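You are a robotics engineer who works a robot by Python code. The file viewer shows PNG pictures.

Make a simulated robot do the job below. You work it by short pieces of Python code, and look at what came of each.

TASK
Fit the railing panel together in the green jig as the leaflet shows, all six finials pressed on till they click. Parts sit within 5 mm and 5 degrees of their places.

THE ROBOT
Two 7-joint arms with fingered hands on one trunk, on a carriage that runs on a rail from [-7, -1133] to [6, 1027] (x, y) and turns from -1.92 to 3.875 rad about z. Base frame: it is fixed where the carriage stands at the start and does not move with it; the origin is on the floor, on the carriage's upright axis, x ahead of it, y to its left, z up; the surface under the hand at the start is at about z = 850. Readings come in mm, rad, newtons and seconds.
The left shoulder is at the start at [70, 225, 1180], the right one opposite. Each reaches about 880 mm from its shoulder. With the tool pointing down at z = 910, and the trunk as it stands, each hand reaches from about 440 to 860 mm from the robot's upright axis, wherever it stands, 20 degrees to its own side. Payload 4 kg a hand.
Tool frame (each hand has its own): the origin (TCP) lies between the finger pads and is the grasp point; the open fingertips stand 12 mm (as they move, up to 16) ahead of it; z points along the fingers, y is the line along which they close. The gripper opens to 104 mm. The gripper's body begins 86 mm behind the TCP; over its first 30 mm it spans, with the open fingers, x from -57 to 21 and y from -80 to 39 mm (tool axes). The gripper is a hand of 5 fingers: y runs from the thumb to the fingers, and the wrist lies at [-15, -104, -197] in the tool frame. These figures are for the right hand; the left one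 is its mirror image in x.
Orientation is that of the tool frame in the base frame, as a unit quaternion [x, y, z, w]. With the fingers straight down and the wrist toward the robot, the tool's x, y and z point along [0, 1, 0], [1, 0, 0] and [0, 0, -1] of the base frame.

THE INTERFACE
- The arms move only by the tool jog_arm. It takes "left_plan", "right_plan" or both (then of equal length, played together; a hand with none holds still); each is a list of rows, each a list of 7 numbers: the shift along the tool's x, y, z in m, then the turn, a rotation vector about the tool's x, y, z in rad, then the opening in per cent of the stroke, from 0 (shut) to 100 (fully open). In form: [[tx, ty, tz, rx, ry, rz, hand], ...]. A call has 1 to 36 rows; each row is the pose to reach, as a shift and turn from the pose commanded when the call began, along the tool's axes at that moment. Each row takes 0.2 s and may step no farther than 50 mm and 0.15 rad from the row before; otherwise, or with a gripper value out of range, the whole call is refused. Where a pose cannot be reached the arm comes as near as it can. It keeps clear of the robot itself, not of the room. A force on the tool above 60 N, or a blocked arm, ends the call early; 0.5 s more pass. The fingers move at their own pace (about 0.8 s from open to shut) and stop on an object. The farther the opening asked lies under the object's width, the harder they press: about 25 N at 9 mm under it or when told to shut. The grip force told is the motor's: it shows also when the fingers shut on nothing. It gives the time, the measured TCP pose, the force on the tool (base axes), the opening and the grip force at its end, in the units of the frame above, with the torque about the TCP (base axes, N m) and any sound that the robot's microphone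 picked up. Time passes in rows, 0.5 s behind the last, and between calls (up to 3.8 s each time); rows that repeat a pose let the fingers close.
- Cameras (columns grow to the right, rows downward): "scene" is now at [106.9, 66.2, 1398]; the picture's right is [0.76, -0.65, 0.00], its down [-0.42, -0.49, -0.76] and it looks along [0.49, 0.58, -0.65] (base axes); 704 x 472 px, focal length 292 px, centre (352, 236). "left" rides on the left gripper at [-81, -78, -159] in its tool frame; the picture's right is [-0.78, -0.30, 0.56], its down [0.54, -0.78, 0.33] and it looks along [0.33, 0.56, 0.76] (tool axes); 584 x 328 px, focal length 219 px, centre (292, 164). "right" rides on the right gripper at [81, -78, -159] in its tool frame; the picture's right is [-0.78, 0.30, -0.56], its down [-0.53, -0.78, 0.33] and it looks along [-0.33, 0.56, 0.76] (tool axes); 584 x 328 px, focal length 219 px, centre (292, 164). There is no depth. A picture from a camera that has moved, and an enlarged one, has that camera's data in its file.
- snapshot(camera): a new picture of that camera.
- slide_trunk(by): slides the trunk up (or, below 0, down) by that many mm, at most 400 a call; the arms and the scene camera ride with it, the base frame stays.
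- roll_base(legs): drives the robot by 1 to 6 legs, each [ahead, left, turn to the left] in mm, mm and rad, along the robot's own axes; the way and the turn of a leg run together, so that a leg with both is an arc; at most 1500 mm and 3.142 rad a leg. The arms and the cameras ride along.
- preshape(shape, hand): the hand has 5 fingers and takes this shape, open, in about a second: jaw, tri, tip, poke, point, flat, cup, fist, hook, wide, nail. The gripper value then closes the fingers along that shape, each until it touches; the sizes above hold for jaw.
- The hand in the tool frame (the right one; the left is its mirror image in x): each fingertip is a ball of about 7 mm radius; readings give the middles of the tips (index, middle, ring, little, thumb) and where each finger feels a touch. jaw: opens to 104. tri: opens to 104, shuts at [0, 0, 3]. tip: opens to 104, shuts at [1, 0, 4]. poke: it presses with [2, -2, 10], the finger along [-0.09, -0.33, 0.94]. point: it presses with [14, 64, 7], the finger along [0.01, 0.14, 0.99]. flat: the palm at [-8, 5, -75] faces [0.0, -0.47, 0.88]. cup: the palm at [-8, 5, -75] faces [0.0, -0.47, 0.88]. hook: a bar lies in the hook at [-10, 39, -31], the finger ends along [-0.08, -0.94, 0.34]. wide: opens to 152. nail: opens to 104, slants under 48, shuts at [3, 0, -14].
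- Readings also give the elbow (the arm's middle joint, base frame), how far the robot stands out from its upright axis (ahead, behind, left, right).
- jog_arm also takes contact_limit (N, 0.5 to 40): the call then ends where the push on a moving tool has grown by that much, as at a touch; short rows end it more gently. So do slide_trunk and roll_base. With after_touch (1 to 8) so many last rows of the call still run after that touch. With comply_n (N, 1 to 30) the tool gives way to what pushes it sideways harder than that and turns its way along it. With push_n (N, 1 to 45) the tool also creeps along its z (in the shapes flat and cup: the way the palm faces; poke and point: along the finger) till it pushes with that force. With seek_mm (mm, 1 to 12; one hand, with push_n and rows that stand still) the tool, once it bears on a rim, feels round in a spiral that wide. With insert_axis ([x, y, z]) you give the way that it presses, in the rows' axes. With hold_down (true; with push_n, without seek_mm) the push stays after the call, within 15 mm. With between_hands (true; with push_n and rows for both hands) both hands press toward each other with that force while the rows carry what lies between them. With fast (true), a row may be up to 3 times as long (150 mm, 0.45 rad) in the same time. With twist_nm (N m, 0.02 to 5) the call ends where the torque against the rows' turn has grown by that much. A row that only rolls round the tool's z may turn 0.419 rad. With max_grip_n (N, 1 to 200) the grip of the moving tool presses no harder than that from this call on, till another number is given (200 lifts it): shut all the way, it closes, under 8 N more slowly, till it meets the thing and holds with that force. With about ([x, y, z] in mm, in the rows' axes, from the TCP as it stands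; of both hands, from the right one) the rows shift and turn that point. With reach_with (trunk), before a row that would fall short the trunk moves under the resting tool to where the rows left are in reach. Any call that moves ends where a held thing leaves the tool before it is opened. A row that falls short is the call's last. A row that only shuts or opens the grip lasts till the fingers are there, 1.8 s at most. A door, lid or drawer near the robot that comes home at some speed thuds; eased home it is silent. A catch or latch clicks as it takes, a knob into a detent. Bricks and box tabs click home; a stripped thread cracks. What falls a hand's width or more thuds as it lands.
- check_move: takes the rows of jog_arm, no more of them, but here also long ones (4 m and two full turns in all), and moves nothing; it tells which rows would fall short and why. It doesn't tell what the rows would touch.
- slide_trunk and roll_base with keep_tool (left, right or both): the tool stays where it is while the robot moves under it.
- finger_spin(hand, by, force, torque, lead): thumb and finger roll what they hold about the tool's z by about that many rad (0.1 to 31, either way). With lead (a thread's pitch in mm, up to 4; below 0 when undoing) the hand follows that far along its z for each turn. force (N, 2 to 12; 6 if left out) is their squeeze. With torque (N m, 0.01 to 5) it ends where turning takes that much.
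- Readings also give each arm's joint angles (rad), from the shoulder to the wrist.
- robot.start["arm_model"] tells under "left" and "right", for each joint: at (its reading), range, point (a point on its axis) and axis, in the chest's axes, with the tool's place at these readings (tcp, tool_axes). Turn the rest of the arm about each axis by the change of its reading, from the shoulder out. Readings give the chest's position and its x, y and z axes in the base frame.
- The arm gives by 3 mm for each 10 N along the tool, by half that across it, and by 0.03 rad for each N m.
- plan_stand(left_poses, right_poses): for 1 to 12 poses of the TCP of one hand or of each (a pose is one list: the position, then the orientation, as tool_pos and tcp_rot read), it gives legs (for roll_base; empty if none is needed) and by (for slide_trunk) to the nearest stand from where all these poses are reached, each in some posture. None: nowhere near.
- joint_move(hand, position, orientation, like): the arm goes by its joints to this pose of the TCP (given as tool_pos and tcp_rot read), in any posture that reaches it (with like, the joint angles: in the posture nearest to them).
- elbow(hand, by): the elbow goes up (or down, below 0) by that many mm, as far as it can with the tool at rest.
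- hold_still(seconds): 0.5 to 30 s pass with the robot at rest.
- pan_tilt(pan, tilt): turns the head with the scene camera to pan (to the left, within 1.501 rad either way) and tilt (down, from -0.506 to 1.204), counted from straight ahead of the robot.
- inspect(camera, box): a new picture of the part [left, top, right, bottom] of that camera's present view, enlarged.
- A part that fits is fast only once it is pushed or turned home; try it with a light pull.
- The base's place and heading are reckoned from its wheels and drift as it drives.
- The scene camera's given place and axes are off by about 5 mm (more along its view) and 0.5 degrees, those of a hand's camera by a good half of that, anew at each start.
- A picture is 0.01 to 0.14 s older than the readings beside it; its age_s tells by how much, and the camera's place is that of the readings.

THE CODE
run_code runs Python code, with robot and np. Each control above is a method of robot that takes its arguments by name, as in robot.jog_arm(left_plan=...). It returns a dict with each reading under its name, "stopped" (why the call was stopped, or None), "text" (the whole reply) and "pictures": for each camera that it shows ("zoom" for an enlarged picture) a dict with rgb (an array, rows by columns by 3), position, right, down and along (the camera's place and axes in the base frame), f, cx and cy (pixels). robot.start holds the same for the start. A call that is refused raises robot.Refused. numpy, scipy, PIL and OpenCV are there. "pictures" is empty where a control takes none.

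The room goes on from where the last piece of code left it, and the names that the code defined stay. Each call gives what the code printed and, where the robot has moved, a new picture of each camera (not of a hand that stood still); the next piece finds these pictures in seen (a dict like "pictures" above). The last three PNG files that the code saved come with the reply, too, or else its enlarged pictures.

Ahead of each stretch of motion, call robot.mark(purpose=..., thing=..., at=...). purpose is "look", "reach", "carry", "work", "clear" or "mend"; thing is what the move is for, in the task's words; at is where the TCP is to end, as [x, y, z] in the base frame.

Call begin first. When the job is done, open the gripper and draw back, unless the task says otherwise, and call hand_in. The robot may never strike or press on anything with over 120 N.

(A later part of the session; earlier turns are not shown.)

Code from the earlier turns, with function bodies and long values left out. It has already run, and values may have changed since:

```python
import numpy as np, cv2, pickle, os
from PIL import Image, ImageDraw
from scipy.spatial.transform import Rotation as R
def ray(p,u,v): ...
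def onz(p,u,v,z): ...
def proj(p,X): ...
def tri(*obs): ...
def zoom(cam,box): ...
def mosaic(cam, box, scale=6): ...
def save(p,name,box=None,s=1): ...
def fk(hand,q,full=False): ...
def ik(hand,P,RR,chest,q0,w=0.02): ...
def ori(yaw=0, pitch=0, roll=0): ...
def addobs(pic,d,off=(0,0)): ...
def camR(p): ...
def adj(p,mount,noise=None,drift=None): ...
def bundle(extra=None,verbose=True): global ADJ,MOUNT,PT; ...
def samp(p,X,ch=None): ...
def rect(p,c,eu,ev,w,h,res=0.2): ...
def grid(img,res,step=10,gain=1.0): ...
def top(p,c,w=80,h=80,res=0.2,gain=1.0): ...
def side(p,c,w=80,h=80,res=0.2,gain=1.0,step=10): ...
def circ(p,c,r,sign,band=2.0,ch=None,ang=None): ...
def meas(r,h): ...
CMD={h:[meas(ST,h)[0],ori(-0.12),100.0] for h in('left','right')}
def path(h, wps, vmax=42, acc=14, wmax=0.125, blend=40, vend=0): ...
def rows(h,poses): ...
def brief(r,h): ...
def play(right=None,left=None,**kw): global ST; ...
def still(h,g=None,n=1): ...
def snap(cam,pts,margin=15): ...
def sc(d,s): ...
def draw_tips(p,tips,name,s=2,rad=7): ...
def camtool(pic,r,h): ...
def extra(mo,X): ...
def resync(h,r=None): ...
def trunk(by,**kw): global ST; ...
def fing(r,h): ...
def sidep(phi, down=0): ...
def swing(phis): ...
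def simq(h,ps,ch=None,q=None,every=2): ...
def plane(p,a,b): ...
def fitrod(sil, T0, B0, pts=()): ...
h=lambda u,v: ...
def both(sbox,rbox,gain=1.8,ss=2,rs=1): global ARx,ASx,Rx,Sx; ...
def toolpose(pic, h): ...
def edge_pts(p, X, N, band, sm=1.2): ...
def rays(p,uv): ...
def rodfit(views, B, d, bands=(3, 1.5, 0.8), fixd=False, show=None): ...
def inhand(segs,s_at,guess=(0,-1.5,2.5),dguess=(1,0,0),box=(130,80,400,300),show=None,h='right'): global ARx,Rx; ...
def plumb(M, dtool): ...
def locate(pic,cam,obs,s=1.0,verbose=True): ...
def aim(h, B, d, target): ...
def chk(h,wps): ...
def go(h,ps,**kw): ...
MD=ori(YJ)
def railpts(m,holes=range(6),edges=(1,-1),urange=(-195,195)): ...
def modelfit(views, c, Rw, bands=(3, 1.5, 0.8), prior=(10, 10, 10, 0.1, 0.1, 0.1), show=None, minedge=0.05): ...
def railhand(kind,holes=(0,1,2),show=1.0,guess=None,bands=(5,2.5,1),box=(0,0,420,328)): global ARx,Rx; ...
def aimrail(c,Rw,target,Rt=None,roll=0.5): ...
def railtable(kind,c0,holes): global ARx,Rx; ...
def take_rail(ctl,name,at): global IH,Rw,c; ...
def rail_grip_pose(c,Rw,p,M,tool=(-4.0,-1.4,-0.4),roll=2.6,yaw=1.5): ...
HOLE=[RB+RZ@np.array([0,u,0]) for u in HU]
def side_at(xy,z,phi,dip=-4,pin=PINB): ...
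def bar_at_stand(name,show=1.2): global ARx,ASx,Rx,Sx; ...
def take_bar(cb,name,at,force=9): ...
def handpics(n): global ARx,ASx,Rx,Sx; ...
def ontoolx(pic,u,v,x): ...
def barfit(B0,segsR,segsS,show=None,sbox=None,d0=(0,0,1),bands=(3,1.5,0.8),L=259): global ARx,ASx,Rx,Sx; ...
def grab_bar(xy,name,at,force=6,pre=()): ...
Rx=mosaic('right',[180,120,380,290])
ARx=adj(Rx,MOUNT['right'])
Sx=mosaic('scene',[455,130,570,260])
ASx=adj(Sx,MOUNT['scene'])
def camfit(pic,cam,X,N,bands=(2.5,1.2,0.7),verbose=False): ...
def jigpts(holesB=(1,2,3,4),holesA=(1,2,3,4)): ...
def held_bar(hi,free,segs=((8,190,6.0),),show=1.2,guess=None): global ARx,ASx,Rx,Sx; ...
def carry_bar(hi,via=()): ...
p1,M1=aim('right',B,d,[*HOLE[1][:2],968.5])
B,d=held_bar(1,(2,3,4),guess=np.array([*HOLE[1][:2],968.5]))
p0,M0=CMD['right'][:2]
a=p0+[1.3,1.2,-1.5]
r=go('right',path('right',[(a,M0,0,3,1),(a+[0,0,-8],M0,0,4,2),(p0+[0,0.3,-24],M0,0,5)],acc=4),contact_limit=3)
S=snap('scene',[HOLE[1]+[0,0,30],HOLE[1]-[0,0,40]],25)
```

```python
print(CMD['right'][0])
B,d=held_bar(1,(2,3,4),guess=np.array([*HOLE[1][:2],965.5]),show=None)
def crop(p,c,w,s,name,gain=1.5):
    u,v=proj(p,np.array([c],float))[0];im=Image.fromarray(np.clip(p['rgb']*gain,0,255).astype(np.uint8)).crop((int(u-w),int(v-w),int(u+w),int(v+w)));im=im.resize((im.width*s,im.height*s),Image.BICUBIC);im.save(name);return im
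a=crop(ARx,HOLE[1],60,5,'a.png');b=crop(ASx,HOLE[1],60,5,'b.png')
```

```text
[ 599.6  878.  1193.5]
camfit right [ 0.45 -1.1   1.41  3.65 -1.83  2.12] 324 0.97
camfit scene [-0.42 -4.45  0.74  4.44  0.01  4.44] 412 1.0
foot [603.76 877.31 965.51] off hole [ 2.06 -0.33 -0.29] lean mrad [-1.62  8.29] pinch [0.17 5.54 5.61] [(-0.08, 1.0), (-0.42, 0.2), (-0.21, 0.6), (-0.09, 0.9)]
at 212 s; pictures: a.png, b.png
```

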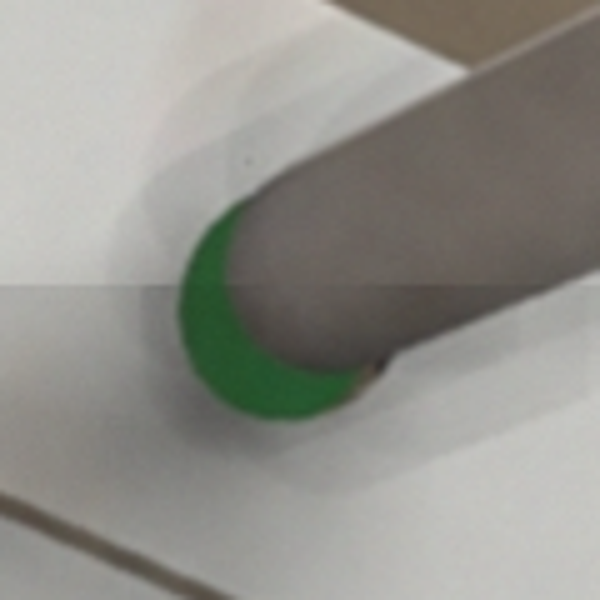

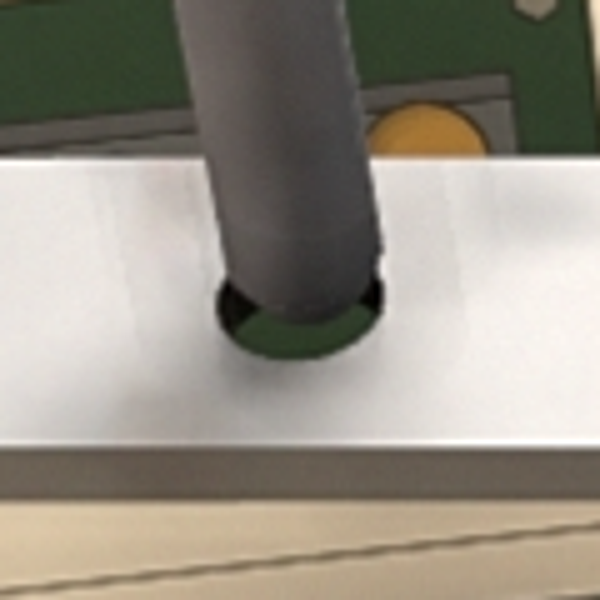

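```python
p0,M0=CMD['right'][:2]
a=p0+[-2.2,0.3,0.6]
r=go('right',[(p0+[-1.2,0.15,0.7],M0,0),(a,M0,0),(a-[0,0,0.6],M0,0)]+[(a-[0,0,z],M0,0) for z in (2.2,4.5,8,12,16,20)],contact_limit=3);fing(r,'right')
S=snap('scene',[HOLE[1]+[0,0,30],HOLE[1]-[0,0,40]],25);save(S,'a.png')
```

```text
right t 213.8 pos [ 596.2  878.3 1174.7] err [-1.2  0.   0.6] rot err mrad [ 1.35 -1.43  2.85] F [-0.8, -0.4, -1.6] T [0.0, 0.03, -0.01] w 0.1 grip 6.7 stop None
    {'right_touch': [[6.0, 6.7, 5.2], [-3.0, 5.3, 3.8], None, None, [0.6, -3.5, 3.2]], "right joints allow a turn about the tool's z of": [1.047, -2.269]}
   tips [[10.3, 11.0, 5.5], [-9.0, 7.9, 4.6], [-25.6, -3.2, -65.9], [-36.7, -5.6, -70.3], [0.3, -7.7, 2.4]] touch [[6.0, 6.7, 5.2], [-3.0, 5.3, 3.8], None, None, [0.6, -3.5, 3.2]] meanF None
at 214 s; pictures: scene, right, a.png
```

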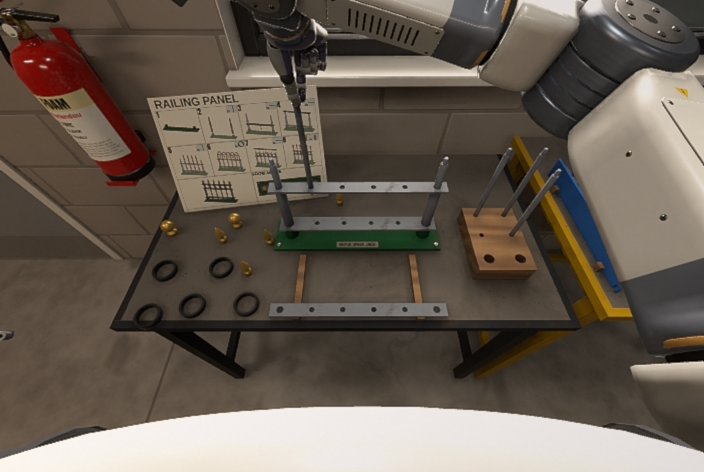

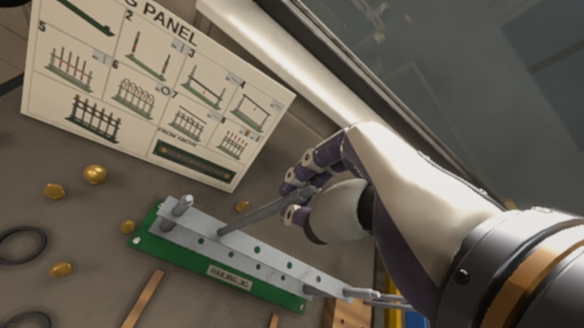

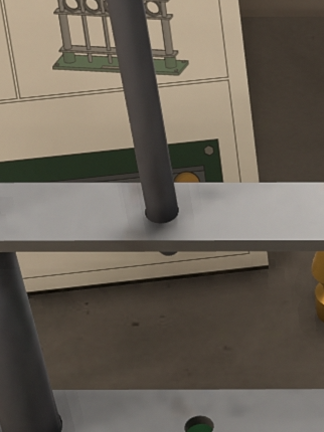

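```python
p0,M0=CMD['right'][:2]
r=go('right',path('right',[(p0+[0,-1.0,-104],M0,0,18)],acc=8));fing(r,'right')
def low_bar(hi,zfoot,show=1.3):
    global Rx,ARx,Sx,ASx
    pts=[HOLE[1],HOLE[4],HOLE[1]-[0,0,130],HOLE[4]-[0,0,130],HOLE[hi]+[0,0,100]]
    Rx=snap('right',pts,14);Sx=snap('scene',pts,10);fr=[i for i in (1,2,3,4) if i>hi];X,N=jigpts(fr,fr+[hi])
    ARx=camfit(Rx,'right',X,N,verbose=True);ASx=camfit(Sx,'scene',X,N,verbose=True)
    B0=np.r_[HOLE[hi][:2],zfoot];s=965.8-zfoot
    segs=[(10,s-45,6.0),(s+6,195,6.0)]
    B,d,info=rodfit([(ARx,segs),(ASx,segs)],B0,[0,0,1],bands=(3,1.5,0.8),show=show)
    print('foot off',B-B0,'at mid rail',B+d*s-HOLE[hi],'lean',d[:2]*1e3,[(i[3],i[4]) for i in info]);return B,d
B,d=low_bar(1,842.5)
```

```text
right t 215.8 pos [ 596.4  878.2 1070.9] err [-1.   0.9  0.8] rot err mrad [ 1.41 -1.42  0.02] F [0.7, 0.8, -3.4] T [0.01, 0.0, -0.02] w 0.1 grip 6.3 stop None
    {'right_touch': [[6.2, 6.9, 5.4], [-3.1, 4.8, 4.1], None, None, [1.0, -3.7, 2.3]], "right joints allow a turn about the tool's z of": [1.222, -2.443]}
   tips [[10.3, 11.0, 5.5], [-9.0, 7.9, 4.6], [-25.6, -3.2, -65.9], [-36.7, -5.6, -70.3], [0.3, -7.7, 2.4]] touch [[6.2, 6.9, 5.4], [-3.1, 4.8, 4.1], None, None, [1.0, -3.7, 2.3]] meanF None
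camfit right [3.55 0.27 1.69 4.1  7.93 2.42] 437 0.78
camfit scene [-0.28 -4.32  0.96  4.59  0.25  3.99] 426 1.0
foot off [-1.08 -0.73 -0.  ] at mid rail [-0.57  0.31 -0.01] lean [4.15 8.47] [(-0.08, 1.0), (-0.12, 0.7), (-0.04, 1.0), (-0.45, 0.4), (-0.08, 1.0), (-0.23, 0.6), (-0.23, 0.8), (-0.07, 1.0)]
at 216 s; pictures: scene, right, fit0.png, fit1.png
```

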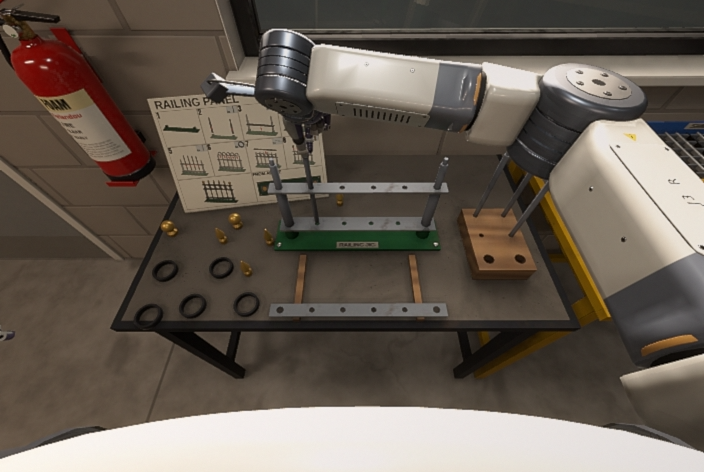

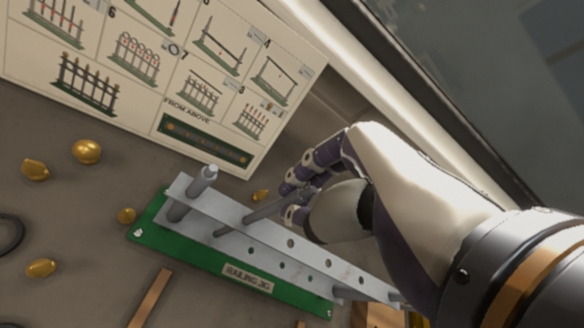

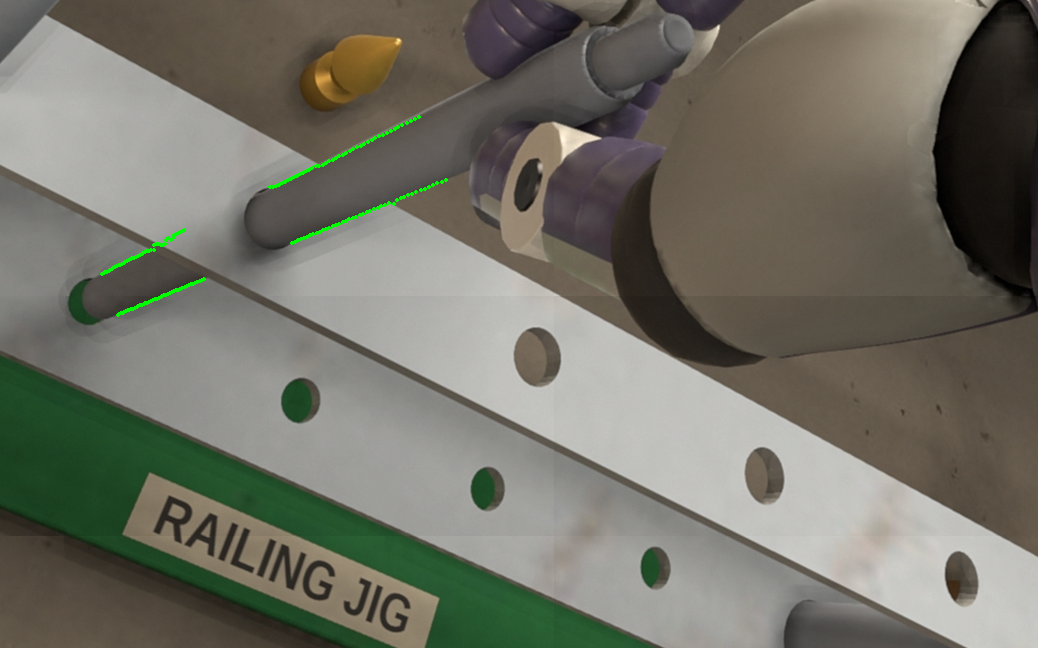

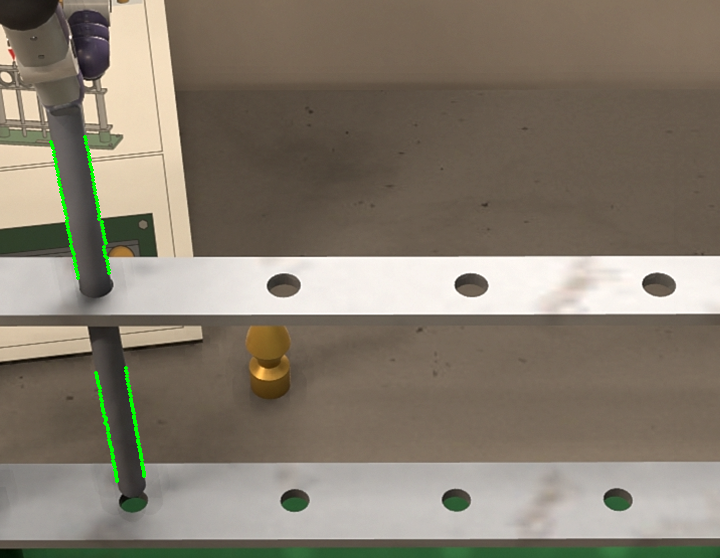

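```python
p0,M0=CMD['right'][:2]
a=p0+[-0.3,-0.8,0]
r=go('right',[(a-[0,0,z],M0,0) for z in (1.5,4,7,10,14,19,24,29,34,39,44,48,51,53.5,55.5)],contact_limit=3);fing(r,'right')
S=snap('scene',[HOLE[1]+[0,0,90],HOLE[1]-[0,0,180],HOLE[0]],25);save(S,'a.png')
```

```text
right t 219.5 pos [ 595.8  877.  1019.9] err [-1.3  0.5  5.3] rot err mrad [0. 0. 0.] F [-0.5, -0.4, -1.7] T [0.03, -0.03, -0.03] w 0.0 grip 6.1 stop stopped in row 15 (right hand): the force on the tool changed by as much as was asked; the commanded pose now lies on the row's line, as far along as the tool got
    {'right_touch': [[6.0, 8.1, 5.5], [-3.2, 5.0, 4.2], None, None, [0.9, -3.2, 4.7]], "right joints allow a turn about the tool's z of": [1.396, -2.443], 'stopped in row 15 (right hand)': "the force on the tool changed by as much as was asked; the commanded pose now lies on the row's line, as far along as the tool got"}
   tips [[9.3, 9.9, 4.9], [-9.0, 7.9, 4.6], [-25.6, -3.2, -65.9], [-36.7, -5.6, -70.3], [-1.5, -7.7, 3.1]] touch [[6.0, 8.1, 5.5], [-3.2, 5.0, 4.2], None, None, [0.9, -3.2, 4.7]] meanF None
at 220 s; pictures: scene, right, a.png
```

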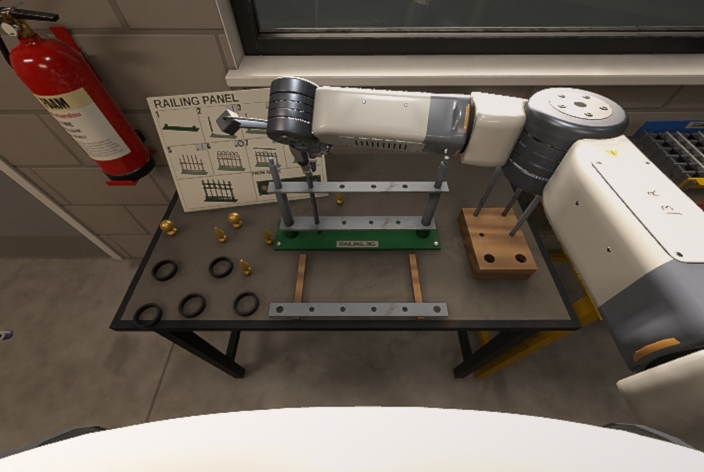

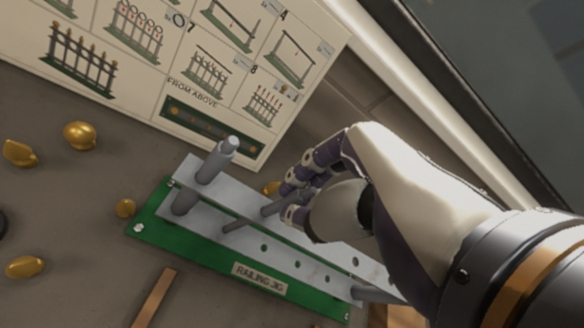

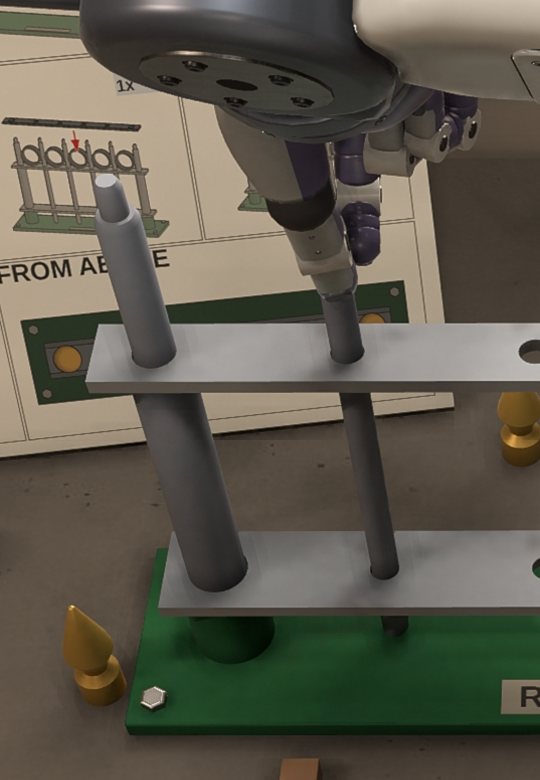

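```python
MB=CMD['right'][1].copy();print(R.from_matrix(MB@MD.T).as_rotvec()*1e3)
def let_go_bar(name):
    p0=CMD['right'][0].copy()
    robot.mark(purpose='clear',thing=name,at=(p0+[0,0,55]).tolist())
    r=play(right=still('right',26,1),max_grip_n=6)
    return [(p0+[0,0,58],CMD['right'][1],26,25,22)]
def grab_bar2(xy,name,at,pre=(),force=6):
    g=np.array([xy[0]-4.0,xy[1]+0.5,1013.])
    robot.mark(purpose='reach',thing=name,at=g.tolist())
    r=go('right',path('right',list(pre)+[(g+[0,0,62],MB,26,None,22),(g,MB,24,20)]))
    if r is None or r['stopped']: return False
    r=play(right=still('right',0,2),max_grip_n=force);fing(r,'right')
    t=r.get('right_touch')
    if not(t and t[0] and t[1] and t[4]): print('no three-point grip');return False
    robot.mark(purpose='carry',thing=name,at=at)
    r=play(right=path('right',[(g+[0,0,28],MB,0,12)],acc=7));fing(r,'right');return True
pre=let_go_bar('bar 1')
pre+=[([610,600,1095],MB,26)]
ok=grab_bar2(PT['b3'][:2],'bar 2',[596,807,1020],pre=pre)
```

```text
[  6.94 -38.21  -4.68]
right t 221.1 pos [ 595.7  876.9 1020. ] err [-0.1 -0.1  0.1] rot err mrad [0. 0. 0.] F [0.0, -0.5, 0.3] T [0.01, -0.02, 0.01] w 29.4 grip 0.0 stop None
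    {'right_mean force': [0.03, -0.23, -0.3], "right joints allow a turn about the tool's z of": [1.396, -2.443]}
right t 225.3 pos [ 627.   455.4 1011.8] err [ 1.24 -1.4  -1.2 ] rot err mrad [0. 0. 0.] F [0.1, 0.1, 0.6] T [0.03, 0.0, 0.0] w 26.3 grip 0.1 stop None
    {"right joints allow a turn about the tool's z of": [2.793, -2.443]}
right t 226.9 pos [ 627.4  454.9 1013.9] err [ 1.64 -1.9   0.9 ] rot err mrad [-0.02 -2.83 -0.01] F [0.1, 0.0, 0.1] T [-0.02, -0.02, -0.01] w 1.9 grip 4.3 stop None
    {'right_mean force': [0.08, -0.25, 0.04], 'right_touch': [[6.2, 4.2, 5.7], [-3.9, 4.4, 3.2], None, None, [1.0, -4.7, 2.9]], "right joints allow a turn about the tool's z of": [2.793, -2.443]}
   tips [[9.1, 7.7, 4.9], [-9.6, 7.0, 4.1], [-24.9, -6.7, -58.4], [-35.7, -7.9, -63.6], [-1.4, -11.0, 3.7]] touch [[6.2, 4.2, 5.7], [-3.9, 4.4, 3.2], None, None, [1.0, -4.7, 2.9]] meanF [0.08, -0.25, 0.04]
right t 228.1 pos [ 627.1  455.9 1041.3] err [ 1.34 -0.9   0.3 ] rot err mrad [0. 0. 0.] F [-0.2, 0.2, -2.4] T [-0.05, 0.03, 0.01] w 2.0 grip 6.1 stop None
    {'right_touch': [[5.9, 4.5, 5.1], [-4.2, 3.6, 3.3], None, None, [1.1, -4.9, 3.2]], "right joints allow a turn about the tool's z of": [2.793, -2.443]}
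   tips [[9.1, 7.7, 4.9], [-8.6, 6.3, 2.9], [-25.7, -4.9, -65.6], [-36.8, -5.4, -70.6], [-1.4, -11.0, 3.7]] touch [[5.9, 4.5, 5.1], [-4.2, 3.6, 3.3], None, None, [1.1, -4.9, 3.2]] meanF None
at 228 s; pictures: scene, right
```

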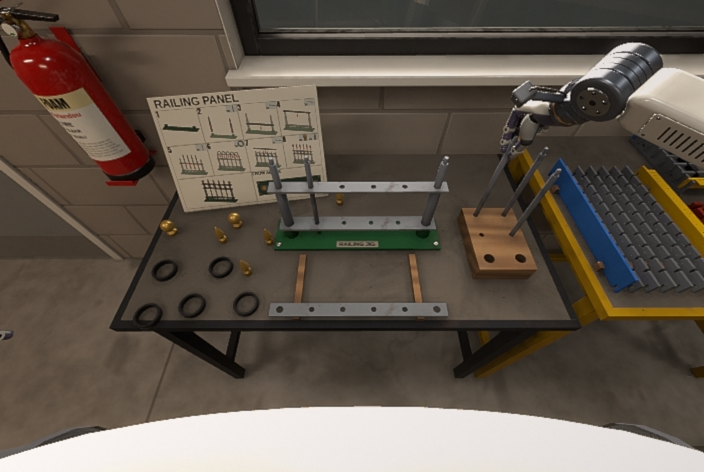

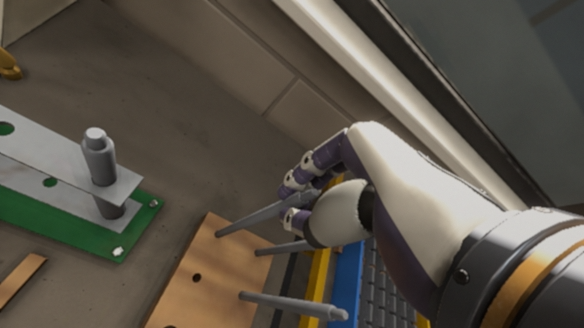

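```python
def carry_bar2(hi,via=(),off=(-3.0,-0.5)):
    p0=CMD['right'][0];h=HOLE[hi]+[off[0],off[1],0]
    W=[([p0[0],p0[1],p0[2]+27],MB,0,20,12)]+list(via)+[([553,575,1208],MB,0),([h[0]-22,h[1]-25,1209],MB,0),([h[0],h[1],1199],MB,0,12)]
    pr=path('right',W,vmax=40,acc=8,blend=50);r=go('right',pr);fing(r,'right');return r
r=carry_bar2(2,via=[([572,505,1150],MB,0)])
B,d=held_bar(2,(2,3,4))
```

```text
right t 232.8 pos [ 598.5  806.6 1198.3] err [ 0.27 -0.42 -0.7 ] rot err mrad [-0.05 -0.01  2.83] F [-0.7, 0.2, -2.4] T [0.0, 0.01, -0.02] w 1.9 grip 5.8 stop None
    {'right_touch': [[6.2, 4.4, 4.0], [-3.5, 4.4, 3.3], None, None, [1.4, -5.6, 2.6]], "right joints allow a turn about the tool's z of": [1.571, -2.443]}
   tips [[9.1, 7.7, 4.9], [-8.0, 6.7, 2.7], [-24.9, -4.4, -65.3], [-36.8, -5.4, -70.6], [-1.4, -11.0, 3.7]] touch [[6.2, 4.4, 4.0], [-3.5, 4.4, 3.3], None, None, [1.4, -5.6, 2.6]] meanF None
camfit right [ 0.55 -1.01  1.48  4.15  0.23  1.15] 316 0.91
camfit scene [-0.22 -4.31  1.35  4.52  0.76  4.29] 382 1.0
foot [598.75 807.41 970.86] off hole [-2.49 -0.11  5.06] lean mrad [13.32 -6.9 ] pinch [-0.46  3.23  4.01] [(0.03, 1.0), (0.08, 0.6), (-0.1, 1.0), (-0.1, 1.0)]
at 233 s; pictures: scene, right, fit0.png, fit1.png
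```

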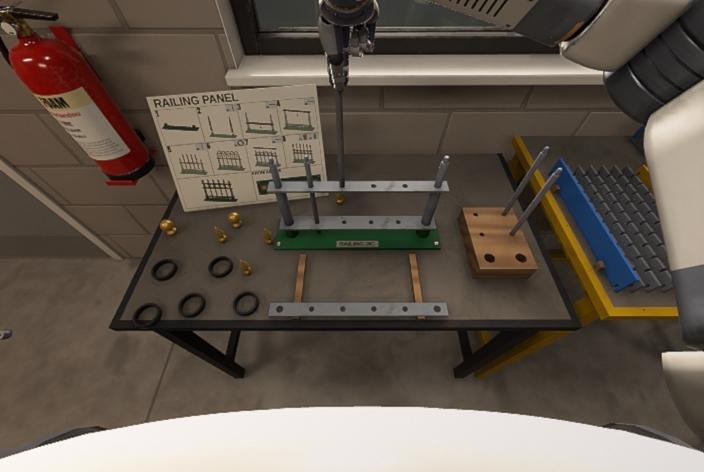

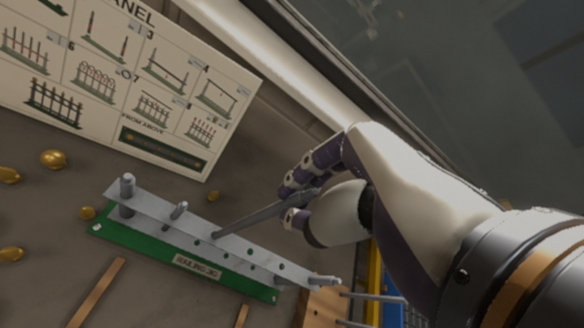

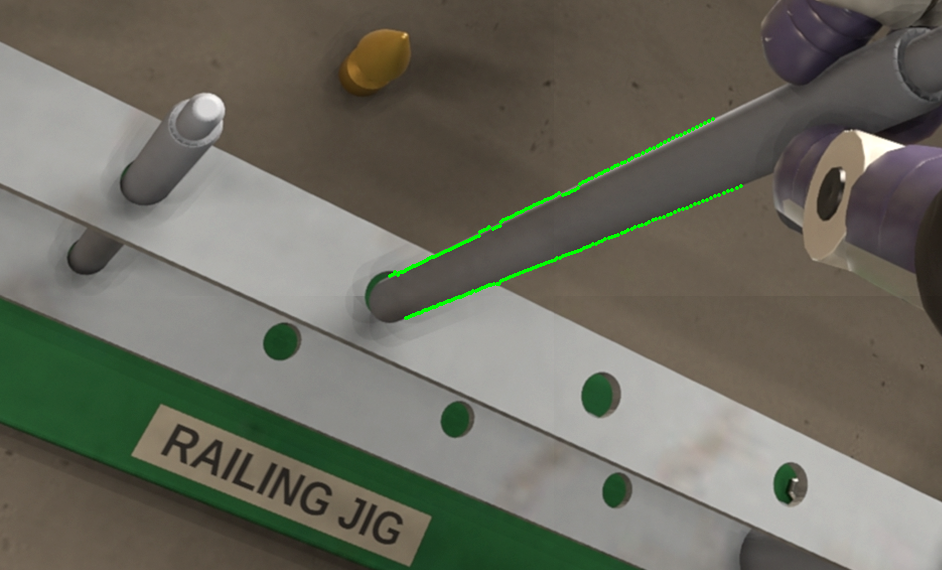

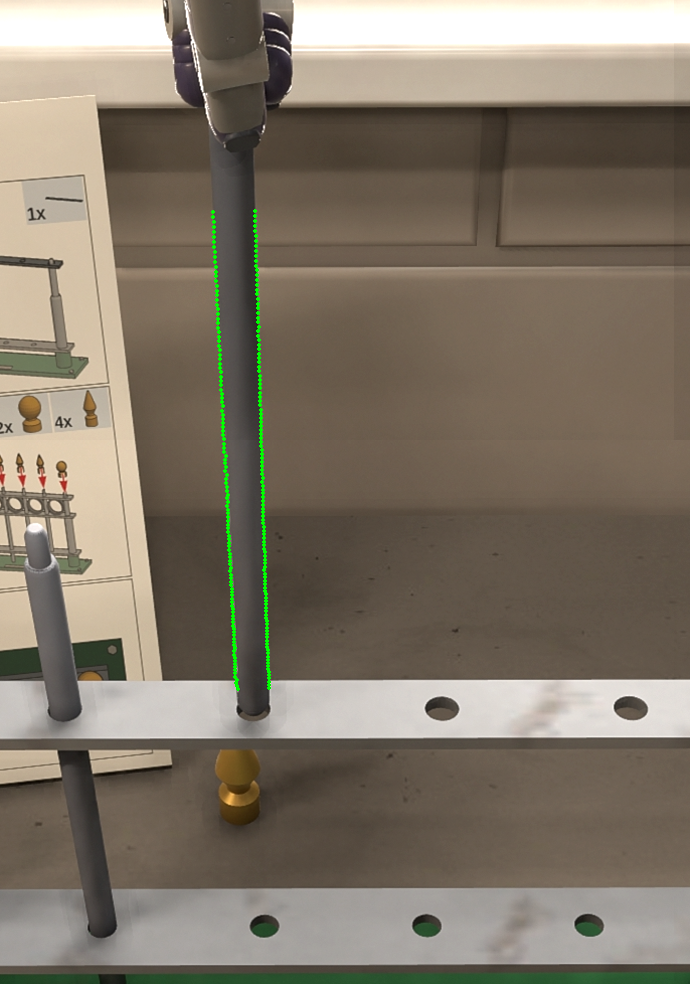

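```python
def bar_in(hi,B,d):
    p0,M0=CMD['right'][:2]
    p1,M1=aim('right',B,d,[*HOLE[hi][:2],968.0])
    Mh=R.from_rotvec(R.from_matrix(M1@M0.T).as_rotvec()/2).as_matrix()@M0
    ps=[((p0+p1)/2,Mh,0),(p1,M1,0)]+[(p1-[0,0,z],M1,0) for z in (1.2,3,5.5,9,13,18)]
    r=go('right',ps,contact_limit=3);fing(r,'right');return r
def bar_down(zt=1070.5):
    p0,M0=CMD['right'][:2]
    r=go('right',path('right',[([p0[0],p0[1],zt],M0,0,18)],acc=8));return r
r=bar_in(2,B,d)
if not r['stopped']:
    r=bar_down();B,d=low_bar(2,r['right_tool_pos'][2]-228.5 if 'right_tool_pos' in r else 842.)
```

```text
right t 235.1 pos [ 597.8  808.4 1178.5] err [ 0.12 -0.3   0.39] rot err mrad [-1.71  2.05  2.61] F [0.9, -0.3, -1.9] T [0.03, 0.0, 0.01] w 3.0 grip 5.9 stop None
    {'right_touch': [[5.0, 3.6, 4.3], [-3.8, 3.7, 3.4], None, None, [1.4, -5.1, 2.7]], "right joints allow a turn about the tool's z of": [1.571, -2.443]}
   tips [[8.8, 7.1, 4.7], [-7.9, 5.8, 2.8], [-24.9, -4.4, -65.3], [-36.8, -5.4, -70.6], [-1.4, -11.0, 3.7]] touch [[5.0, 3.6, 4.3], [-3.8, 3.7, 3.4], None, None, [1.4, -5.1, 2.7]] meanF None
right t 237.1 pos [ 597.4  809.  1069.4] err [-0.28  0.3  -1.1 ] rot err mrad [-3.14  0.65  2.57] F [0.5, 0.4, -2.6] T [0.0, 0.01, -0.01] w 3.1 grip 6.4 stop None
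    {'right_touch': [[6.1, 4.6, 3.6], [-3.3, 4.5, 2.7], None, None, [0.9, -4.9, 4.0]], "right joints allow a turn about the tool's z of": [1.92, -2.793]}
camfit right [ 1.83 -0.84  2.08  3.73  8.24  1.7 ] 337 0.77
camfit scene [-0.25 -4.17  1.26  4.15  0.69  4.23] 343 1.0
foot off [-1.84  0.31 -0.  ] at mid rail [-0.54  0.62 -0.01] lean [10.36  2.46] [(-0.05, 1.0), (-0.25, 0.6), (-0.03, 1.0), (0.04, 0.6), (-0.08, 1.0), (-0.01, 1.0), (-0.23, 0.5), (-0.06, 1.0)]
at 237 s; pictures: scene, right, fit0.png, fit1.png
```

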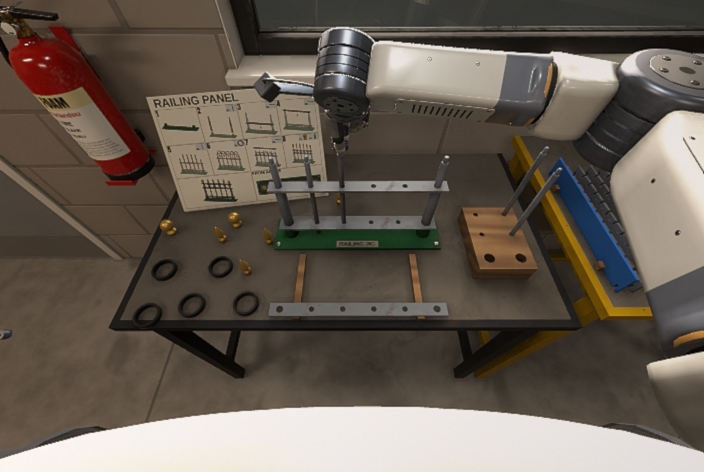

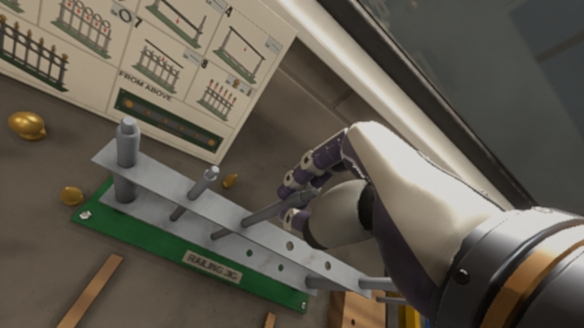

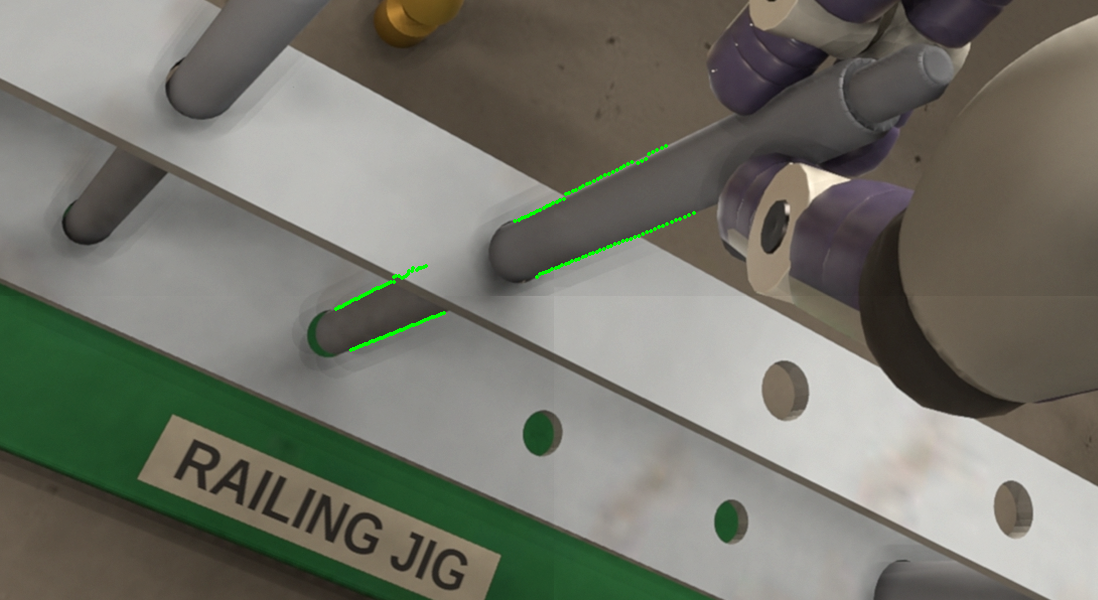

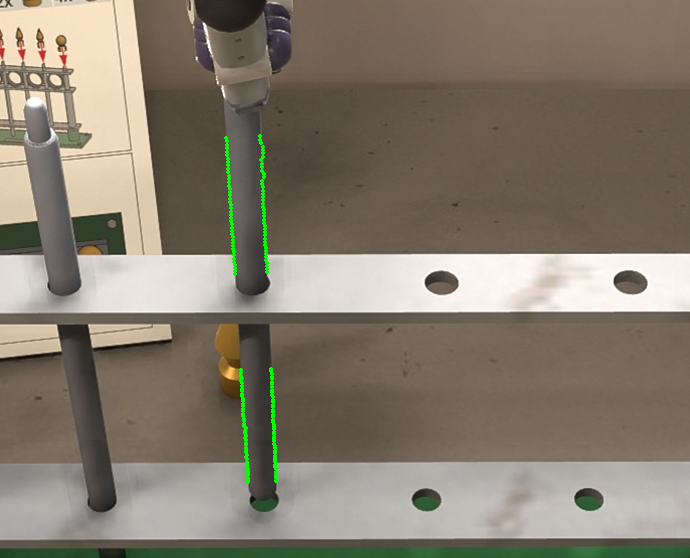

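```python
def bar_home(d):
    p0,M0=CMD['right'][:2]
    a=p0-np.r_[d[:2]*85,0]
    r=go('right',[(a-[0,0,z],M0,0) for z in (1.5,4,7,10,14,19,24,29,34,39,44,48,50.5,52.5,54)],contact_limit=3);fing(r,'right');return r
r=bar_home(d)
S=snap('scene',[HOLE[2]+[0,0,90],HOLE[2]-[0,0,180],HOLE[0]],25);save(S,'a.png')
```

```text
right t 240.9 pos [ 597.5  807.3 1017.5] err [ 0.7  -1.19  1.  ] rot err mrad [-3.14  0.65  2.57] F [0.9, -0.3, -2.2] T [0.03, -0.01, -0.01] w 3.3 grip 5.7 stop stopped in row 15 (right hand): the force on the tool changed by as much as was asked; the commanded pose now lies on the row's line, as far along as the tool got
    {'right_touch': [[5.6, 4.6, 4.2], [-4.4, 4.1, 2.9], None, None, [0.6, -4.6, 3.2]], "right joints allow a turn about the tool's z of": [2.094, -2.793], 'stopped in row 15 (right hand)': "the force on the tool changed by as much as was asked; the commanded pose now lies on the row's line, as far along as the tool got"}
   tips [[8.8, 7.1, 4.7], [-8.1, 6.6, 3.1], [-24.9, -4.4, -65.3], [-36.8, -5.4, -70.6], [0.4, -10.8, 2.2]] touch [[5.6, 4.6, 4.2], [-4.4, 4.1, 2.9], None, None, [0.6, -4.6, 3.2]] meanF None
at 241 s; pictures: scene, right, a.png
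```

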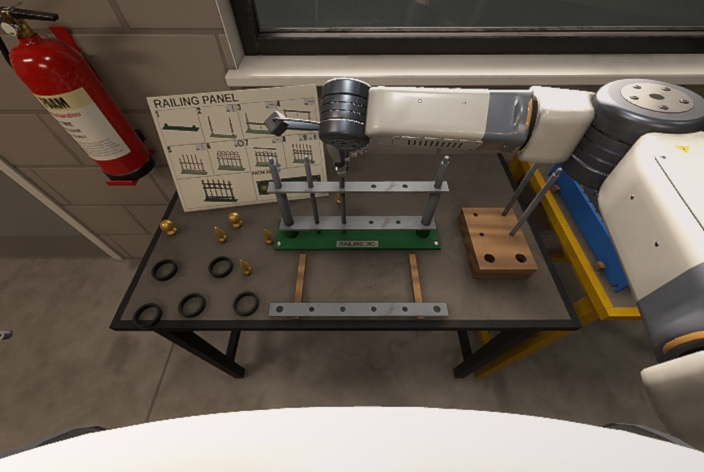

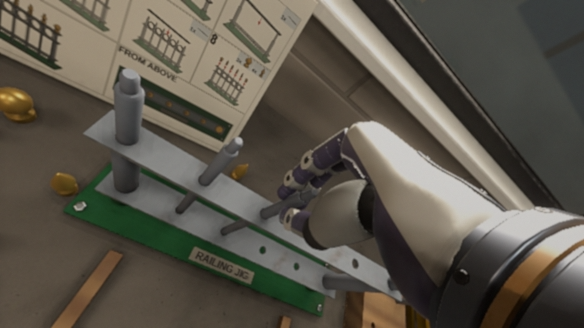

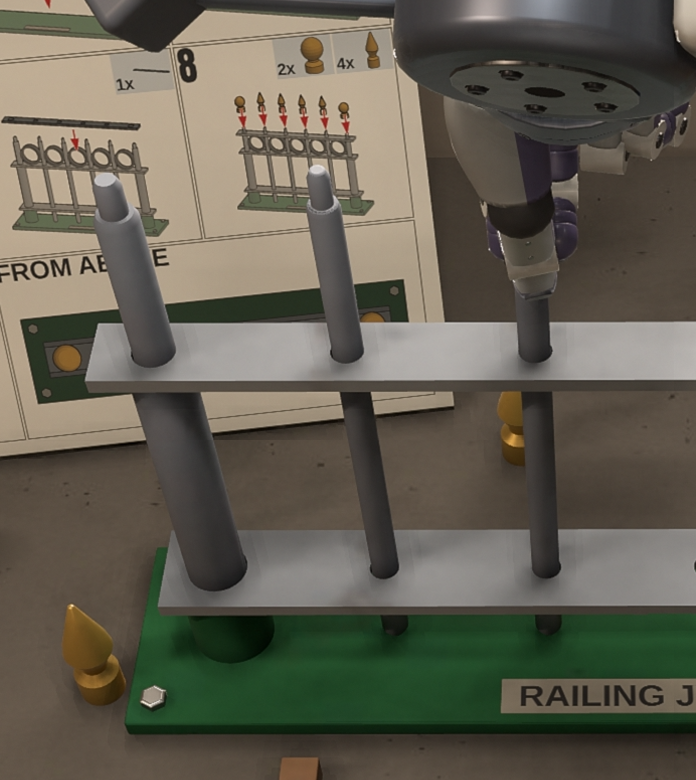

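```python
MB=R.from_rotvec(R.from_matrix(CMD['right'][1]@MB.T).as_rotvec()*0.6).as_matrix()@MB;print(R.from_matrix(MB@MD.T).as_rotvec()*1e3)
pre=let_go_bar('bar 2')
pre+=[([585,600,1095],MB,26)]
ok=grab_bar2(PT['b2'][:2],'bar 3',[597,737,1019],pre=pre)
if ok:
    r=carry_bar2(3,via=[([553,450,1135],MB,0)])
    B,d=held_bar(3,(3,4))
```

```text
[  0.98 -45.82  -2.99]
right t 242.4 pos [ 595.6  808.1 1017.7] err [-1.9  0.8  0.2] rot err mrad [0. 0. 0.] F [-0.3, 0.7, 0.8] T [0.04, 0.01, -0.03] w 29.9 grip 0.1 stop None
    {'right_mean force': [-0.01, 0.01, -0.28], "right joints allow a turn about the tool's z of": [2.094, -2.793]}
right t 246.8 pos [ 560.3  381.5 1010.5] err [ 0.52 -0.85 -2.5 ] rot err mrad [-4.01 -5.07  1.04] F [0.0, 1.1, -0.2] T [-0.01, -0.01, 0.01] w 27.4 grip 0.0 stop None
    {"right joints allow a turn about the tool's z of": [2.618, -3.142]}
right t 248.9 pos [ 560.3  381.6 1010.4] err [ 0.52 -0.75 -2.6 ] rot err mrad [-2.59 -3.66  1.07] F [0.1, -0.4, -0.3] T [-0.02, 0.0, 0.0] w 5.0 grip 6.0 stop None
    {'right_mean force': [0.23, 0.09, -0.01], 'right_touch': [[3.8, 1.2, 3.2], [-5.8, 1.7, 2.9], None, None, [-1.6, -7.9, 2.3]], "right joints allow a turn about the tool's z of": [2.618, -3.142]}
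   tips [[8.9, 4.6, 4.1], [-9.0, 6.8, 3.6], [-25.0, -6.9, -62.9], [-35.1, -6.8, -68.3], [0.1, -12.8, 2.8]] touch [[3.8, 1.2, 3.2], [-5.8, 1.7, 2.9], None, None, [-1.6, -7.9, 2.3]] meanF [0.23, 0.09, -0.01]
right t 250.1 pos [ 560.7  381.4 1039.3] err [ 0.92 -0.95 -1.7 ] rot err mrad [-3.98 -5.11 -0.38] F [0.9, -0.5, -1.2] T [0.02, -0.02, 0.02] w 5.0 grip 6.1 stop None
    {'right_touch': [[4.2, 2.8, 2.9], [-5.4, 1.9, 2.8], None, None, [-0.6, -7.9, 2.5]], "right joints allow a turn about the tool's z of": [2.618, -3.142]}
   tips [[7.7, 3.7, 4.8], [-9.0, 6.8, 3.6], [-24.7, -4.3, -65.9], [-37.9, -5.4, -69.4], [0.1, -12.8, 2.8]] touch [[4.2, 2.8, 2.9], [-5.4, 1.9, 2.8], None, None, [-0.6, -7.9, 2.5]] meanF None
right t 254.5 pos [ 595.9  736.5 1197.4] err [-1.87 -0.38 -1.6 ] rot err mrad [ 4.55 -2.28 -1.59] F [-0.2, 0.9, -2.1] T [-0.03, -0.01, -0.01] w 4.3 grip 6.0 stop None
    {'right_touch': [[3.6, 1.9, 2.6], [-6.0, 1.9, 3.1], None, None, [-1.0, -7.2, 3.3]], "right joints allow a turn about the tool's z of": [1.92, -2.443]}
   tips [[7.7, 3.7, 4.8], [-10.5, 5.6, 2.9], [-24.7, -4.3, -65.9], [-37.2, -5.1, -71.7], [0.1, -12.8, 2.8]] touch [[3.6, 1.9, 2.6], [-6.0, 1.9, 3.1], None, None, [-1.0, -7.2, 3.3]] meanF None
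camfit right [ 1.28 -2.01  1.92  4.08  0.92  0.33] 243 0.91
camfit scene [-0.35 -2.98  1.23  3.3   0.52  2.94] 306 0.99
foot [597.23 731.23 971.35] off hole [-3.54 -6.15  5.55] lean mrad [ 3.6 12.4] pinch [-3.9   1.01  3.8 ] [(0.08, 1.0), (0.11, 0.7), (-0.02, 1.0), (-0.09, 0.6)]
at 254 s; pictures: scene, right, fit0.png, fit1.png
```

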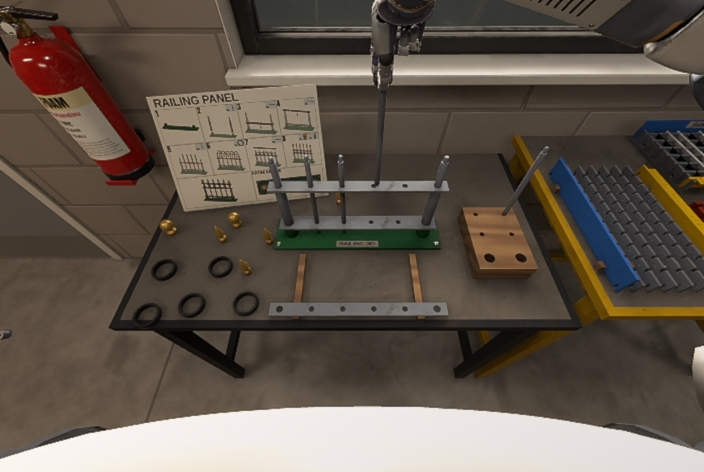

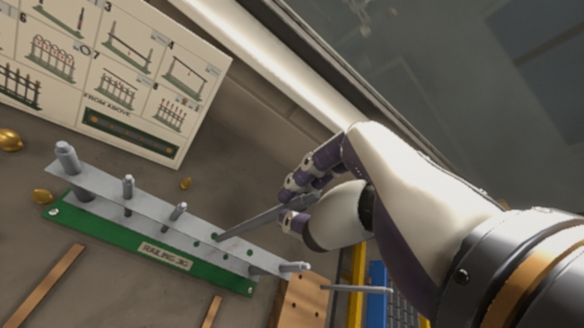

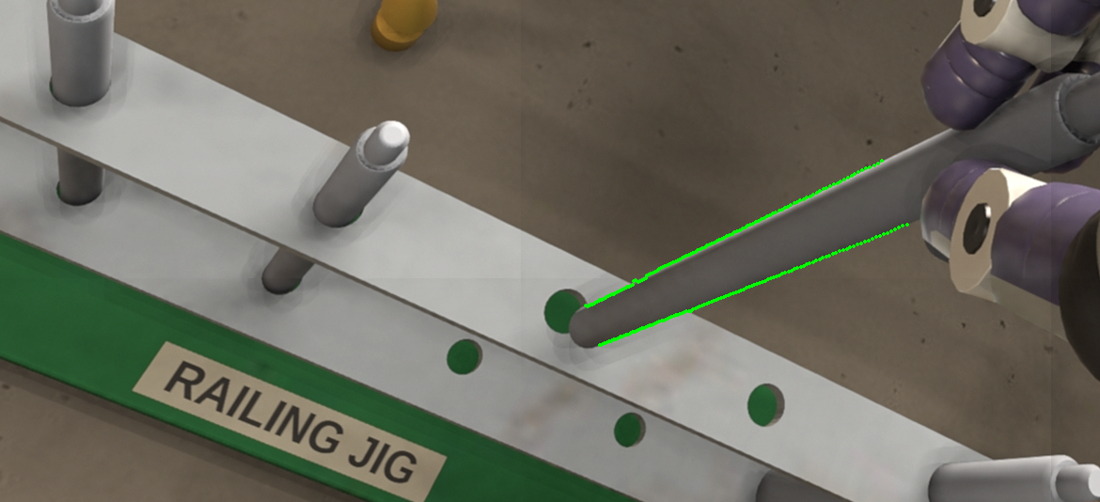

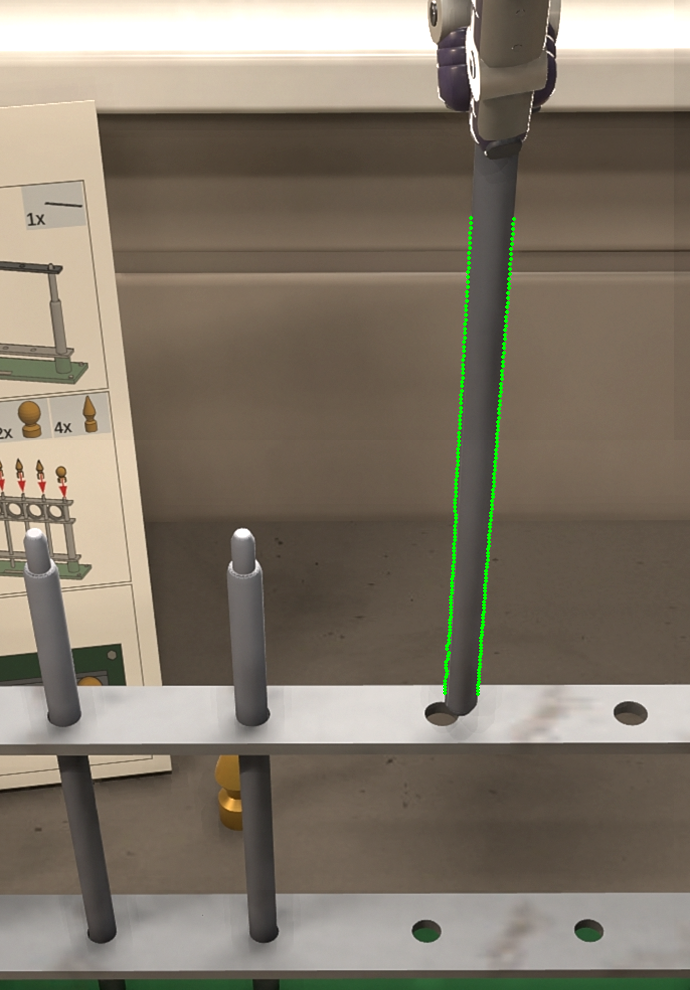

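```python
def bar_in(hi,B,d):
    p0,M0=CMD['right'][:2]
    p1,M1=aim('right',B,d,[*HOLE[hi][:2],968.2])
    rv=R.from_matrix(M1@M0.T).as_rotvec()
    ps=[(p0+(p1-p0)*t,R.from_rotvec(rv*t).as_matrix()@M0,0) for t in (0.35,0.8,1)]+[(p1-[0,0,z],M1,0) for z in (1.2,3,5.5,9,13,18)]
    r=go('right',ps,contact_limit=3);fing(r,'right');return r
r=bar_in(3,B,d)
if not r['stopped']:
    r=bar_down(1068);B,d=low_bar(3,842.)
```

```text
right t 256.5 pos [ 600.7  740.  1192.9] err [ 0.21 -0.21 14.99] rot err mrad [ 2.02 -0.18  0.04] F [-0.2, 0.4, -0.4] T [-0.02, -0.01, 0.0] w 2.9 grip 5.8 stop stopped in row 8 (right hand): the force on the tool changed by as much as was asked; the commanded pose now lies on the row's line, as far along as the tool got
    {'right_touch': [[4.0, 0.7, 2.9], [-4.8, 2.9, 4.3], None, None, [-2.3, -7.7, 2.8]], "right joints allow a turn about the tool's z of": [2.094, -2.618], 'stopped in row 8 (right hand)': "the force on the tool changed by as much as was asked; the commanded pose now lies on the row's line, as far along as the tool got"}
   tips [[8.2, 3.3, 3.0], [-8.1, 7.4, 3.5], [-24.7, -4.3, -65.9], [-37.2, -5.1, -71.7], [-0.8, -12.8, 3.3]] touch [[4.0, 0.7, 2.9], [-4.8, 2.9, 4.3], None, None, [-2.3, -7.7, 2.8]] meanF None
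at 257 s; pictures: scene, right
```

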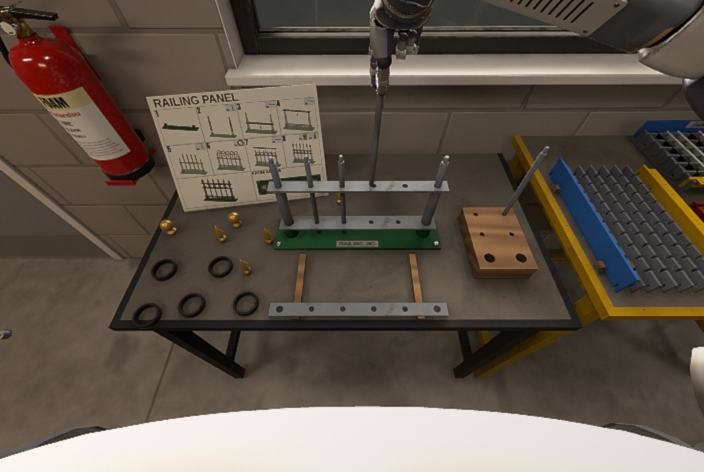

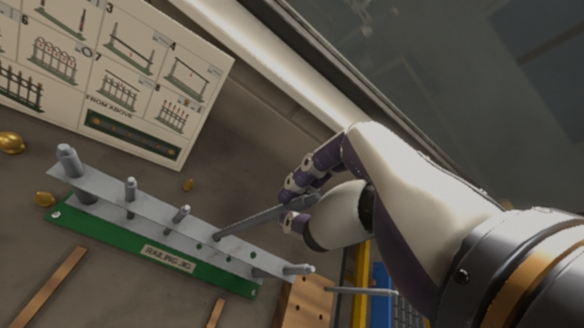

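```python
B,d=held_bar(3,(4,),guess=np.array([*HOLE[3][:2],966]),show=None)
a=crop(ARx,HOLE[3],60,5,'a.png');b=crop(ASx,HOLE[3],60,5,'b.png')
```

```text
camfit right [-0.02 -1.2   2.27  2.45 -0.05  0.48] 178 0.9
camfit scene [-0.12 -2.27  1.16  2.48  0.57  2.19] 240 1.0
foot [601.79 742.98 965.86] off hole [1.03 5.6  0.06] lean mrad [ -3.6  -25.73] pinch [-4.42  0.76  4.57] [(0.09, 1.0), (0.21, 0.5), (-0.1, 1.0), (-0.18, 0.7)]
at 257 s; pictures: a.png, b.png
```

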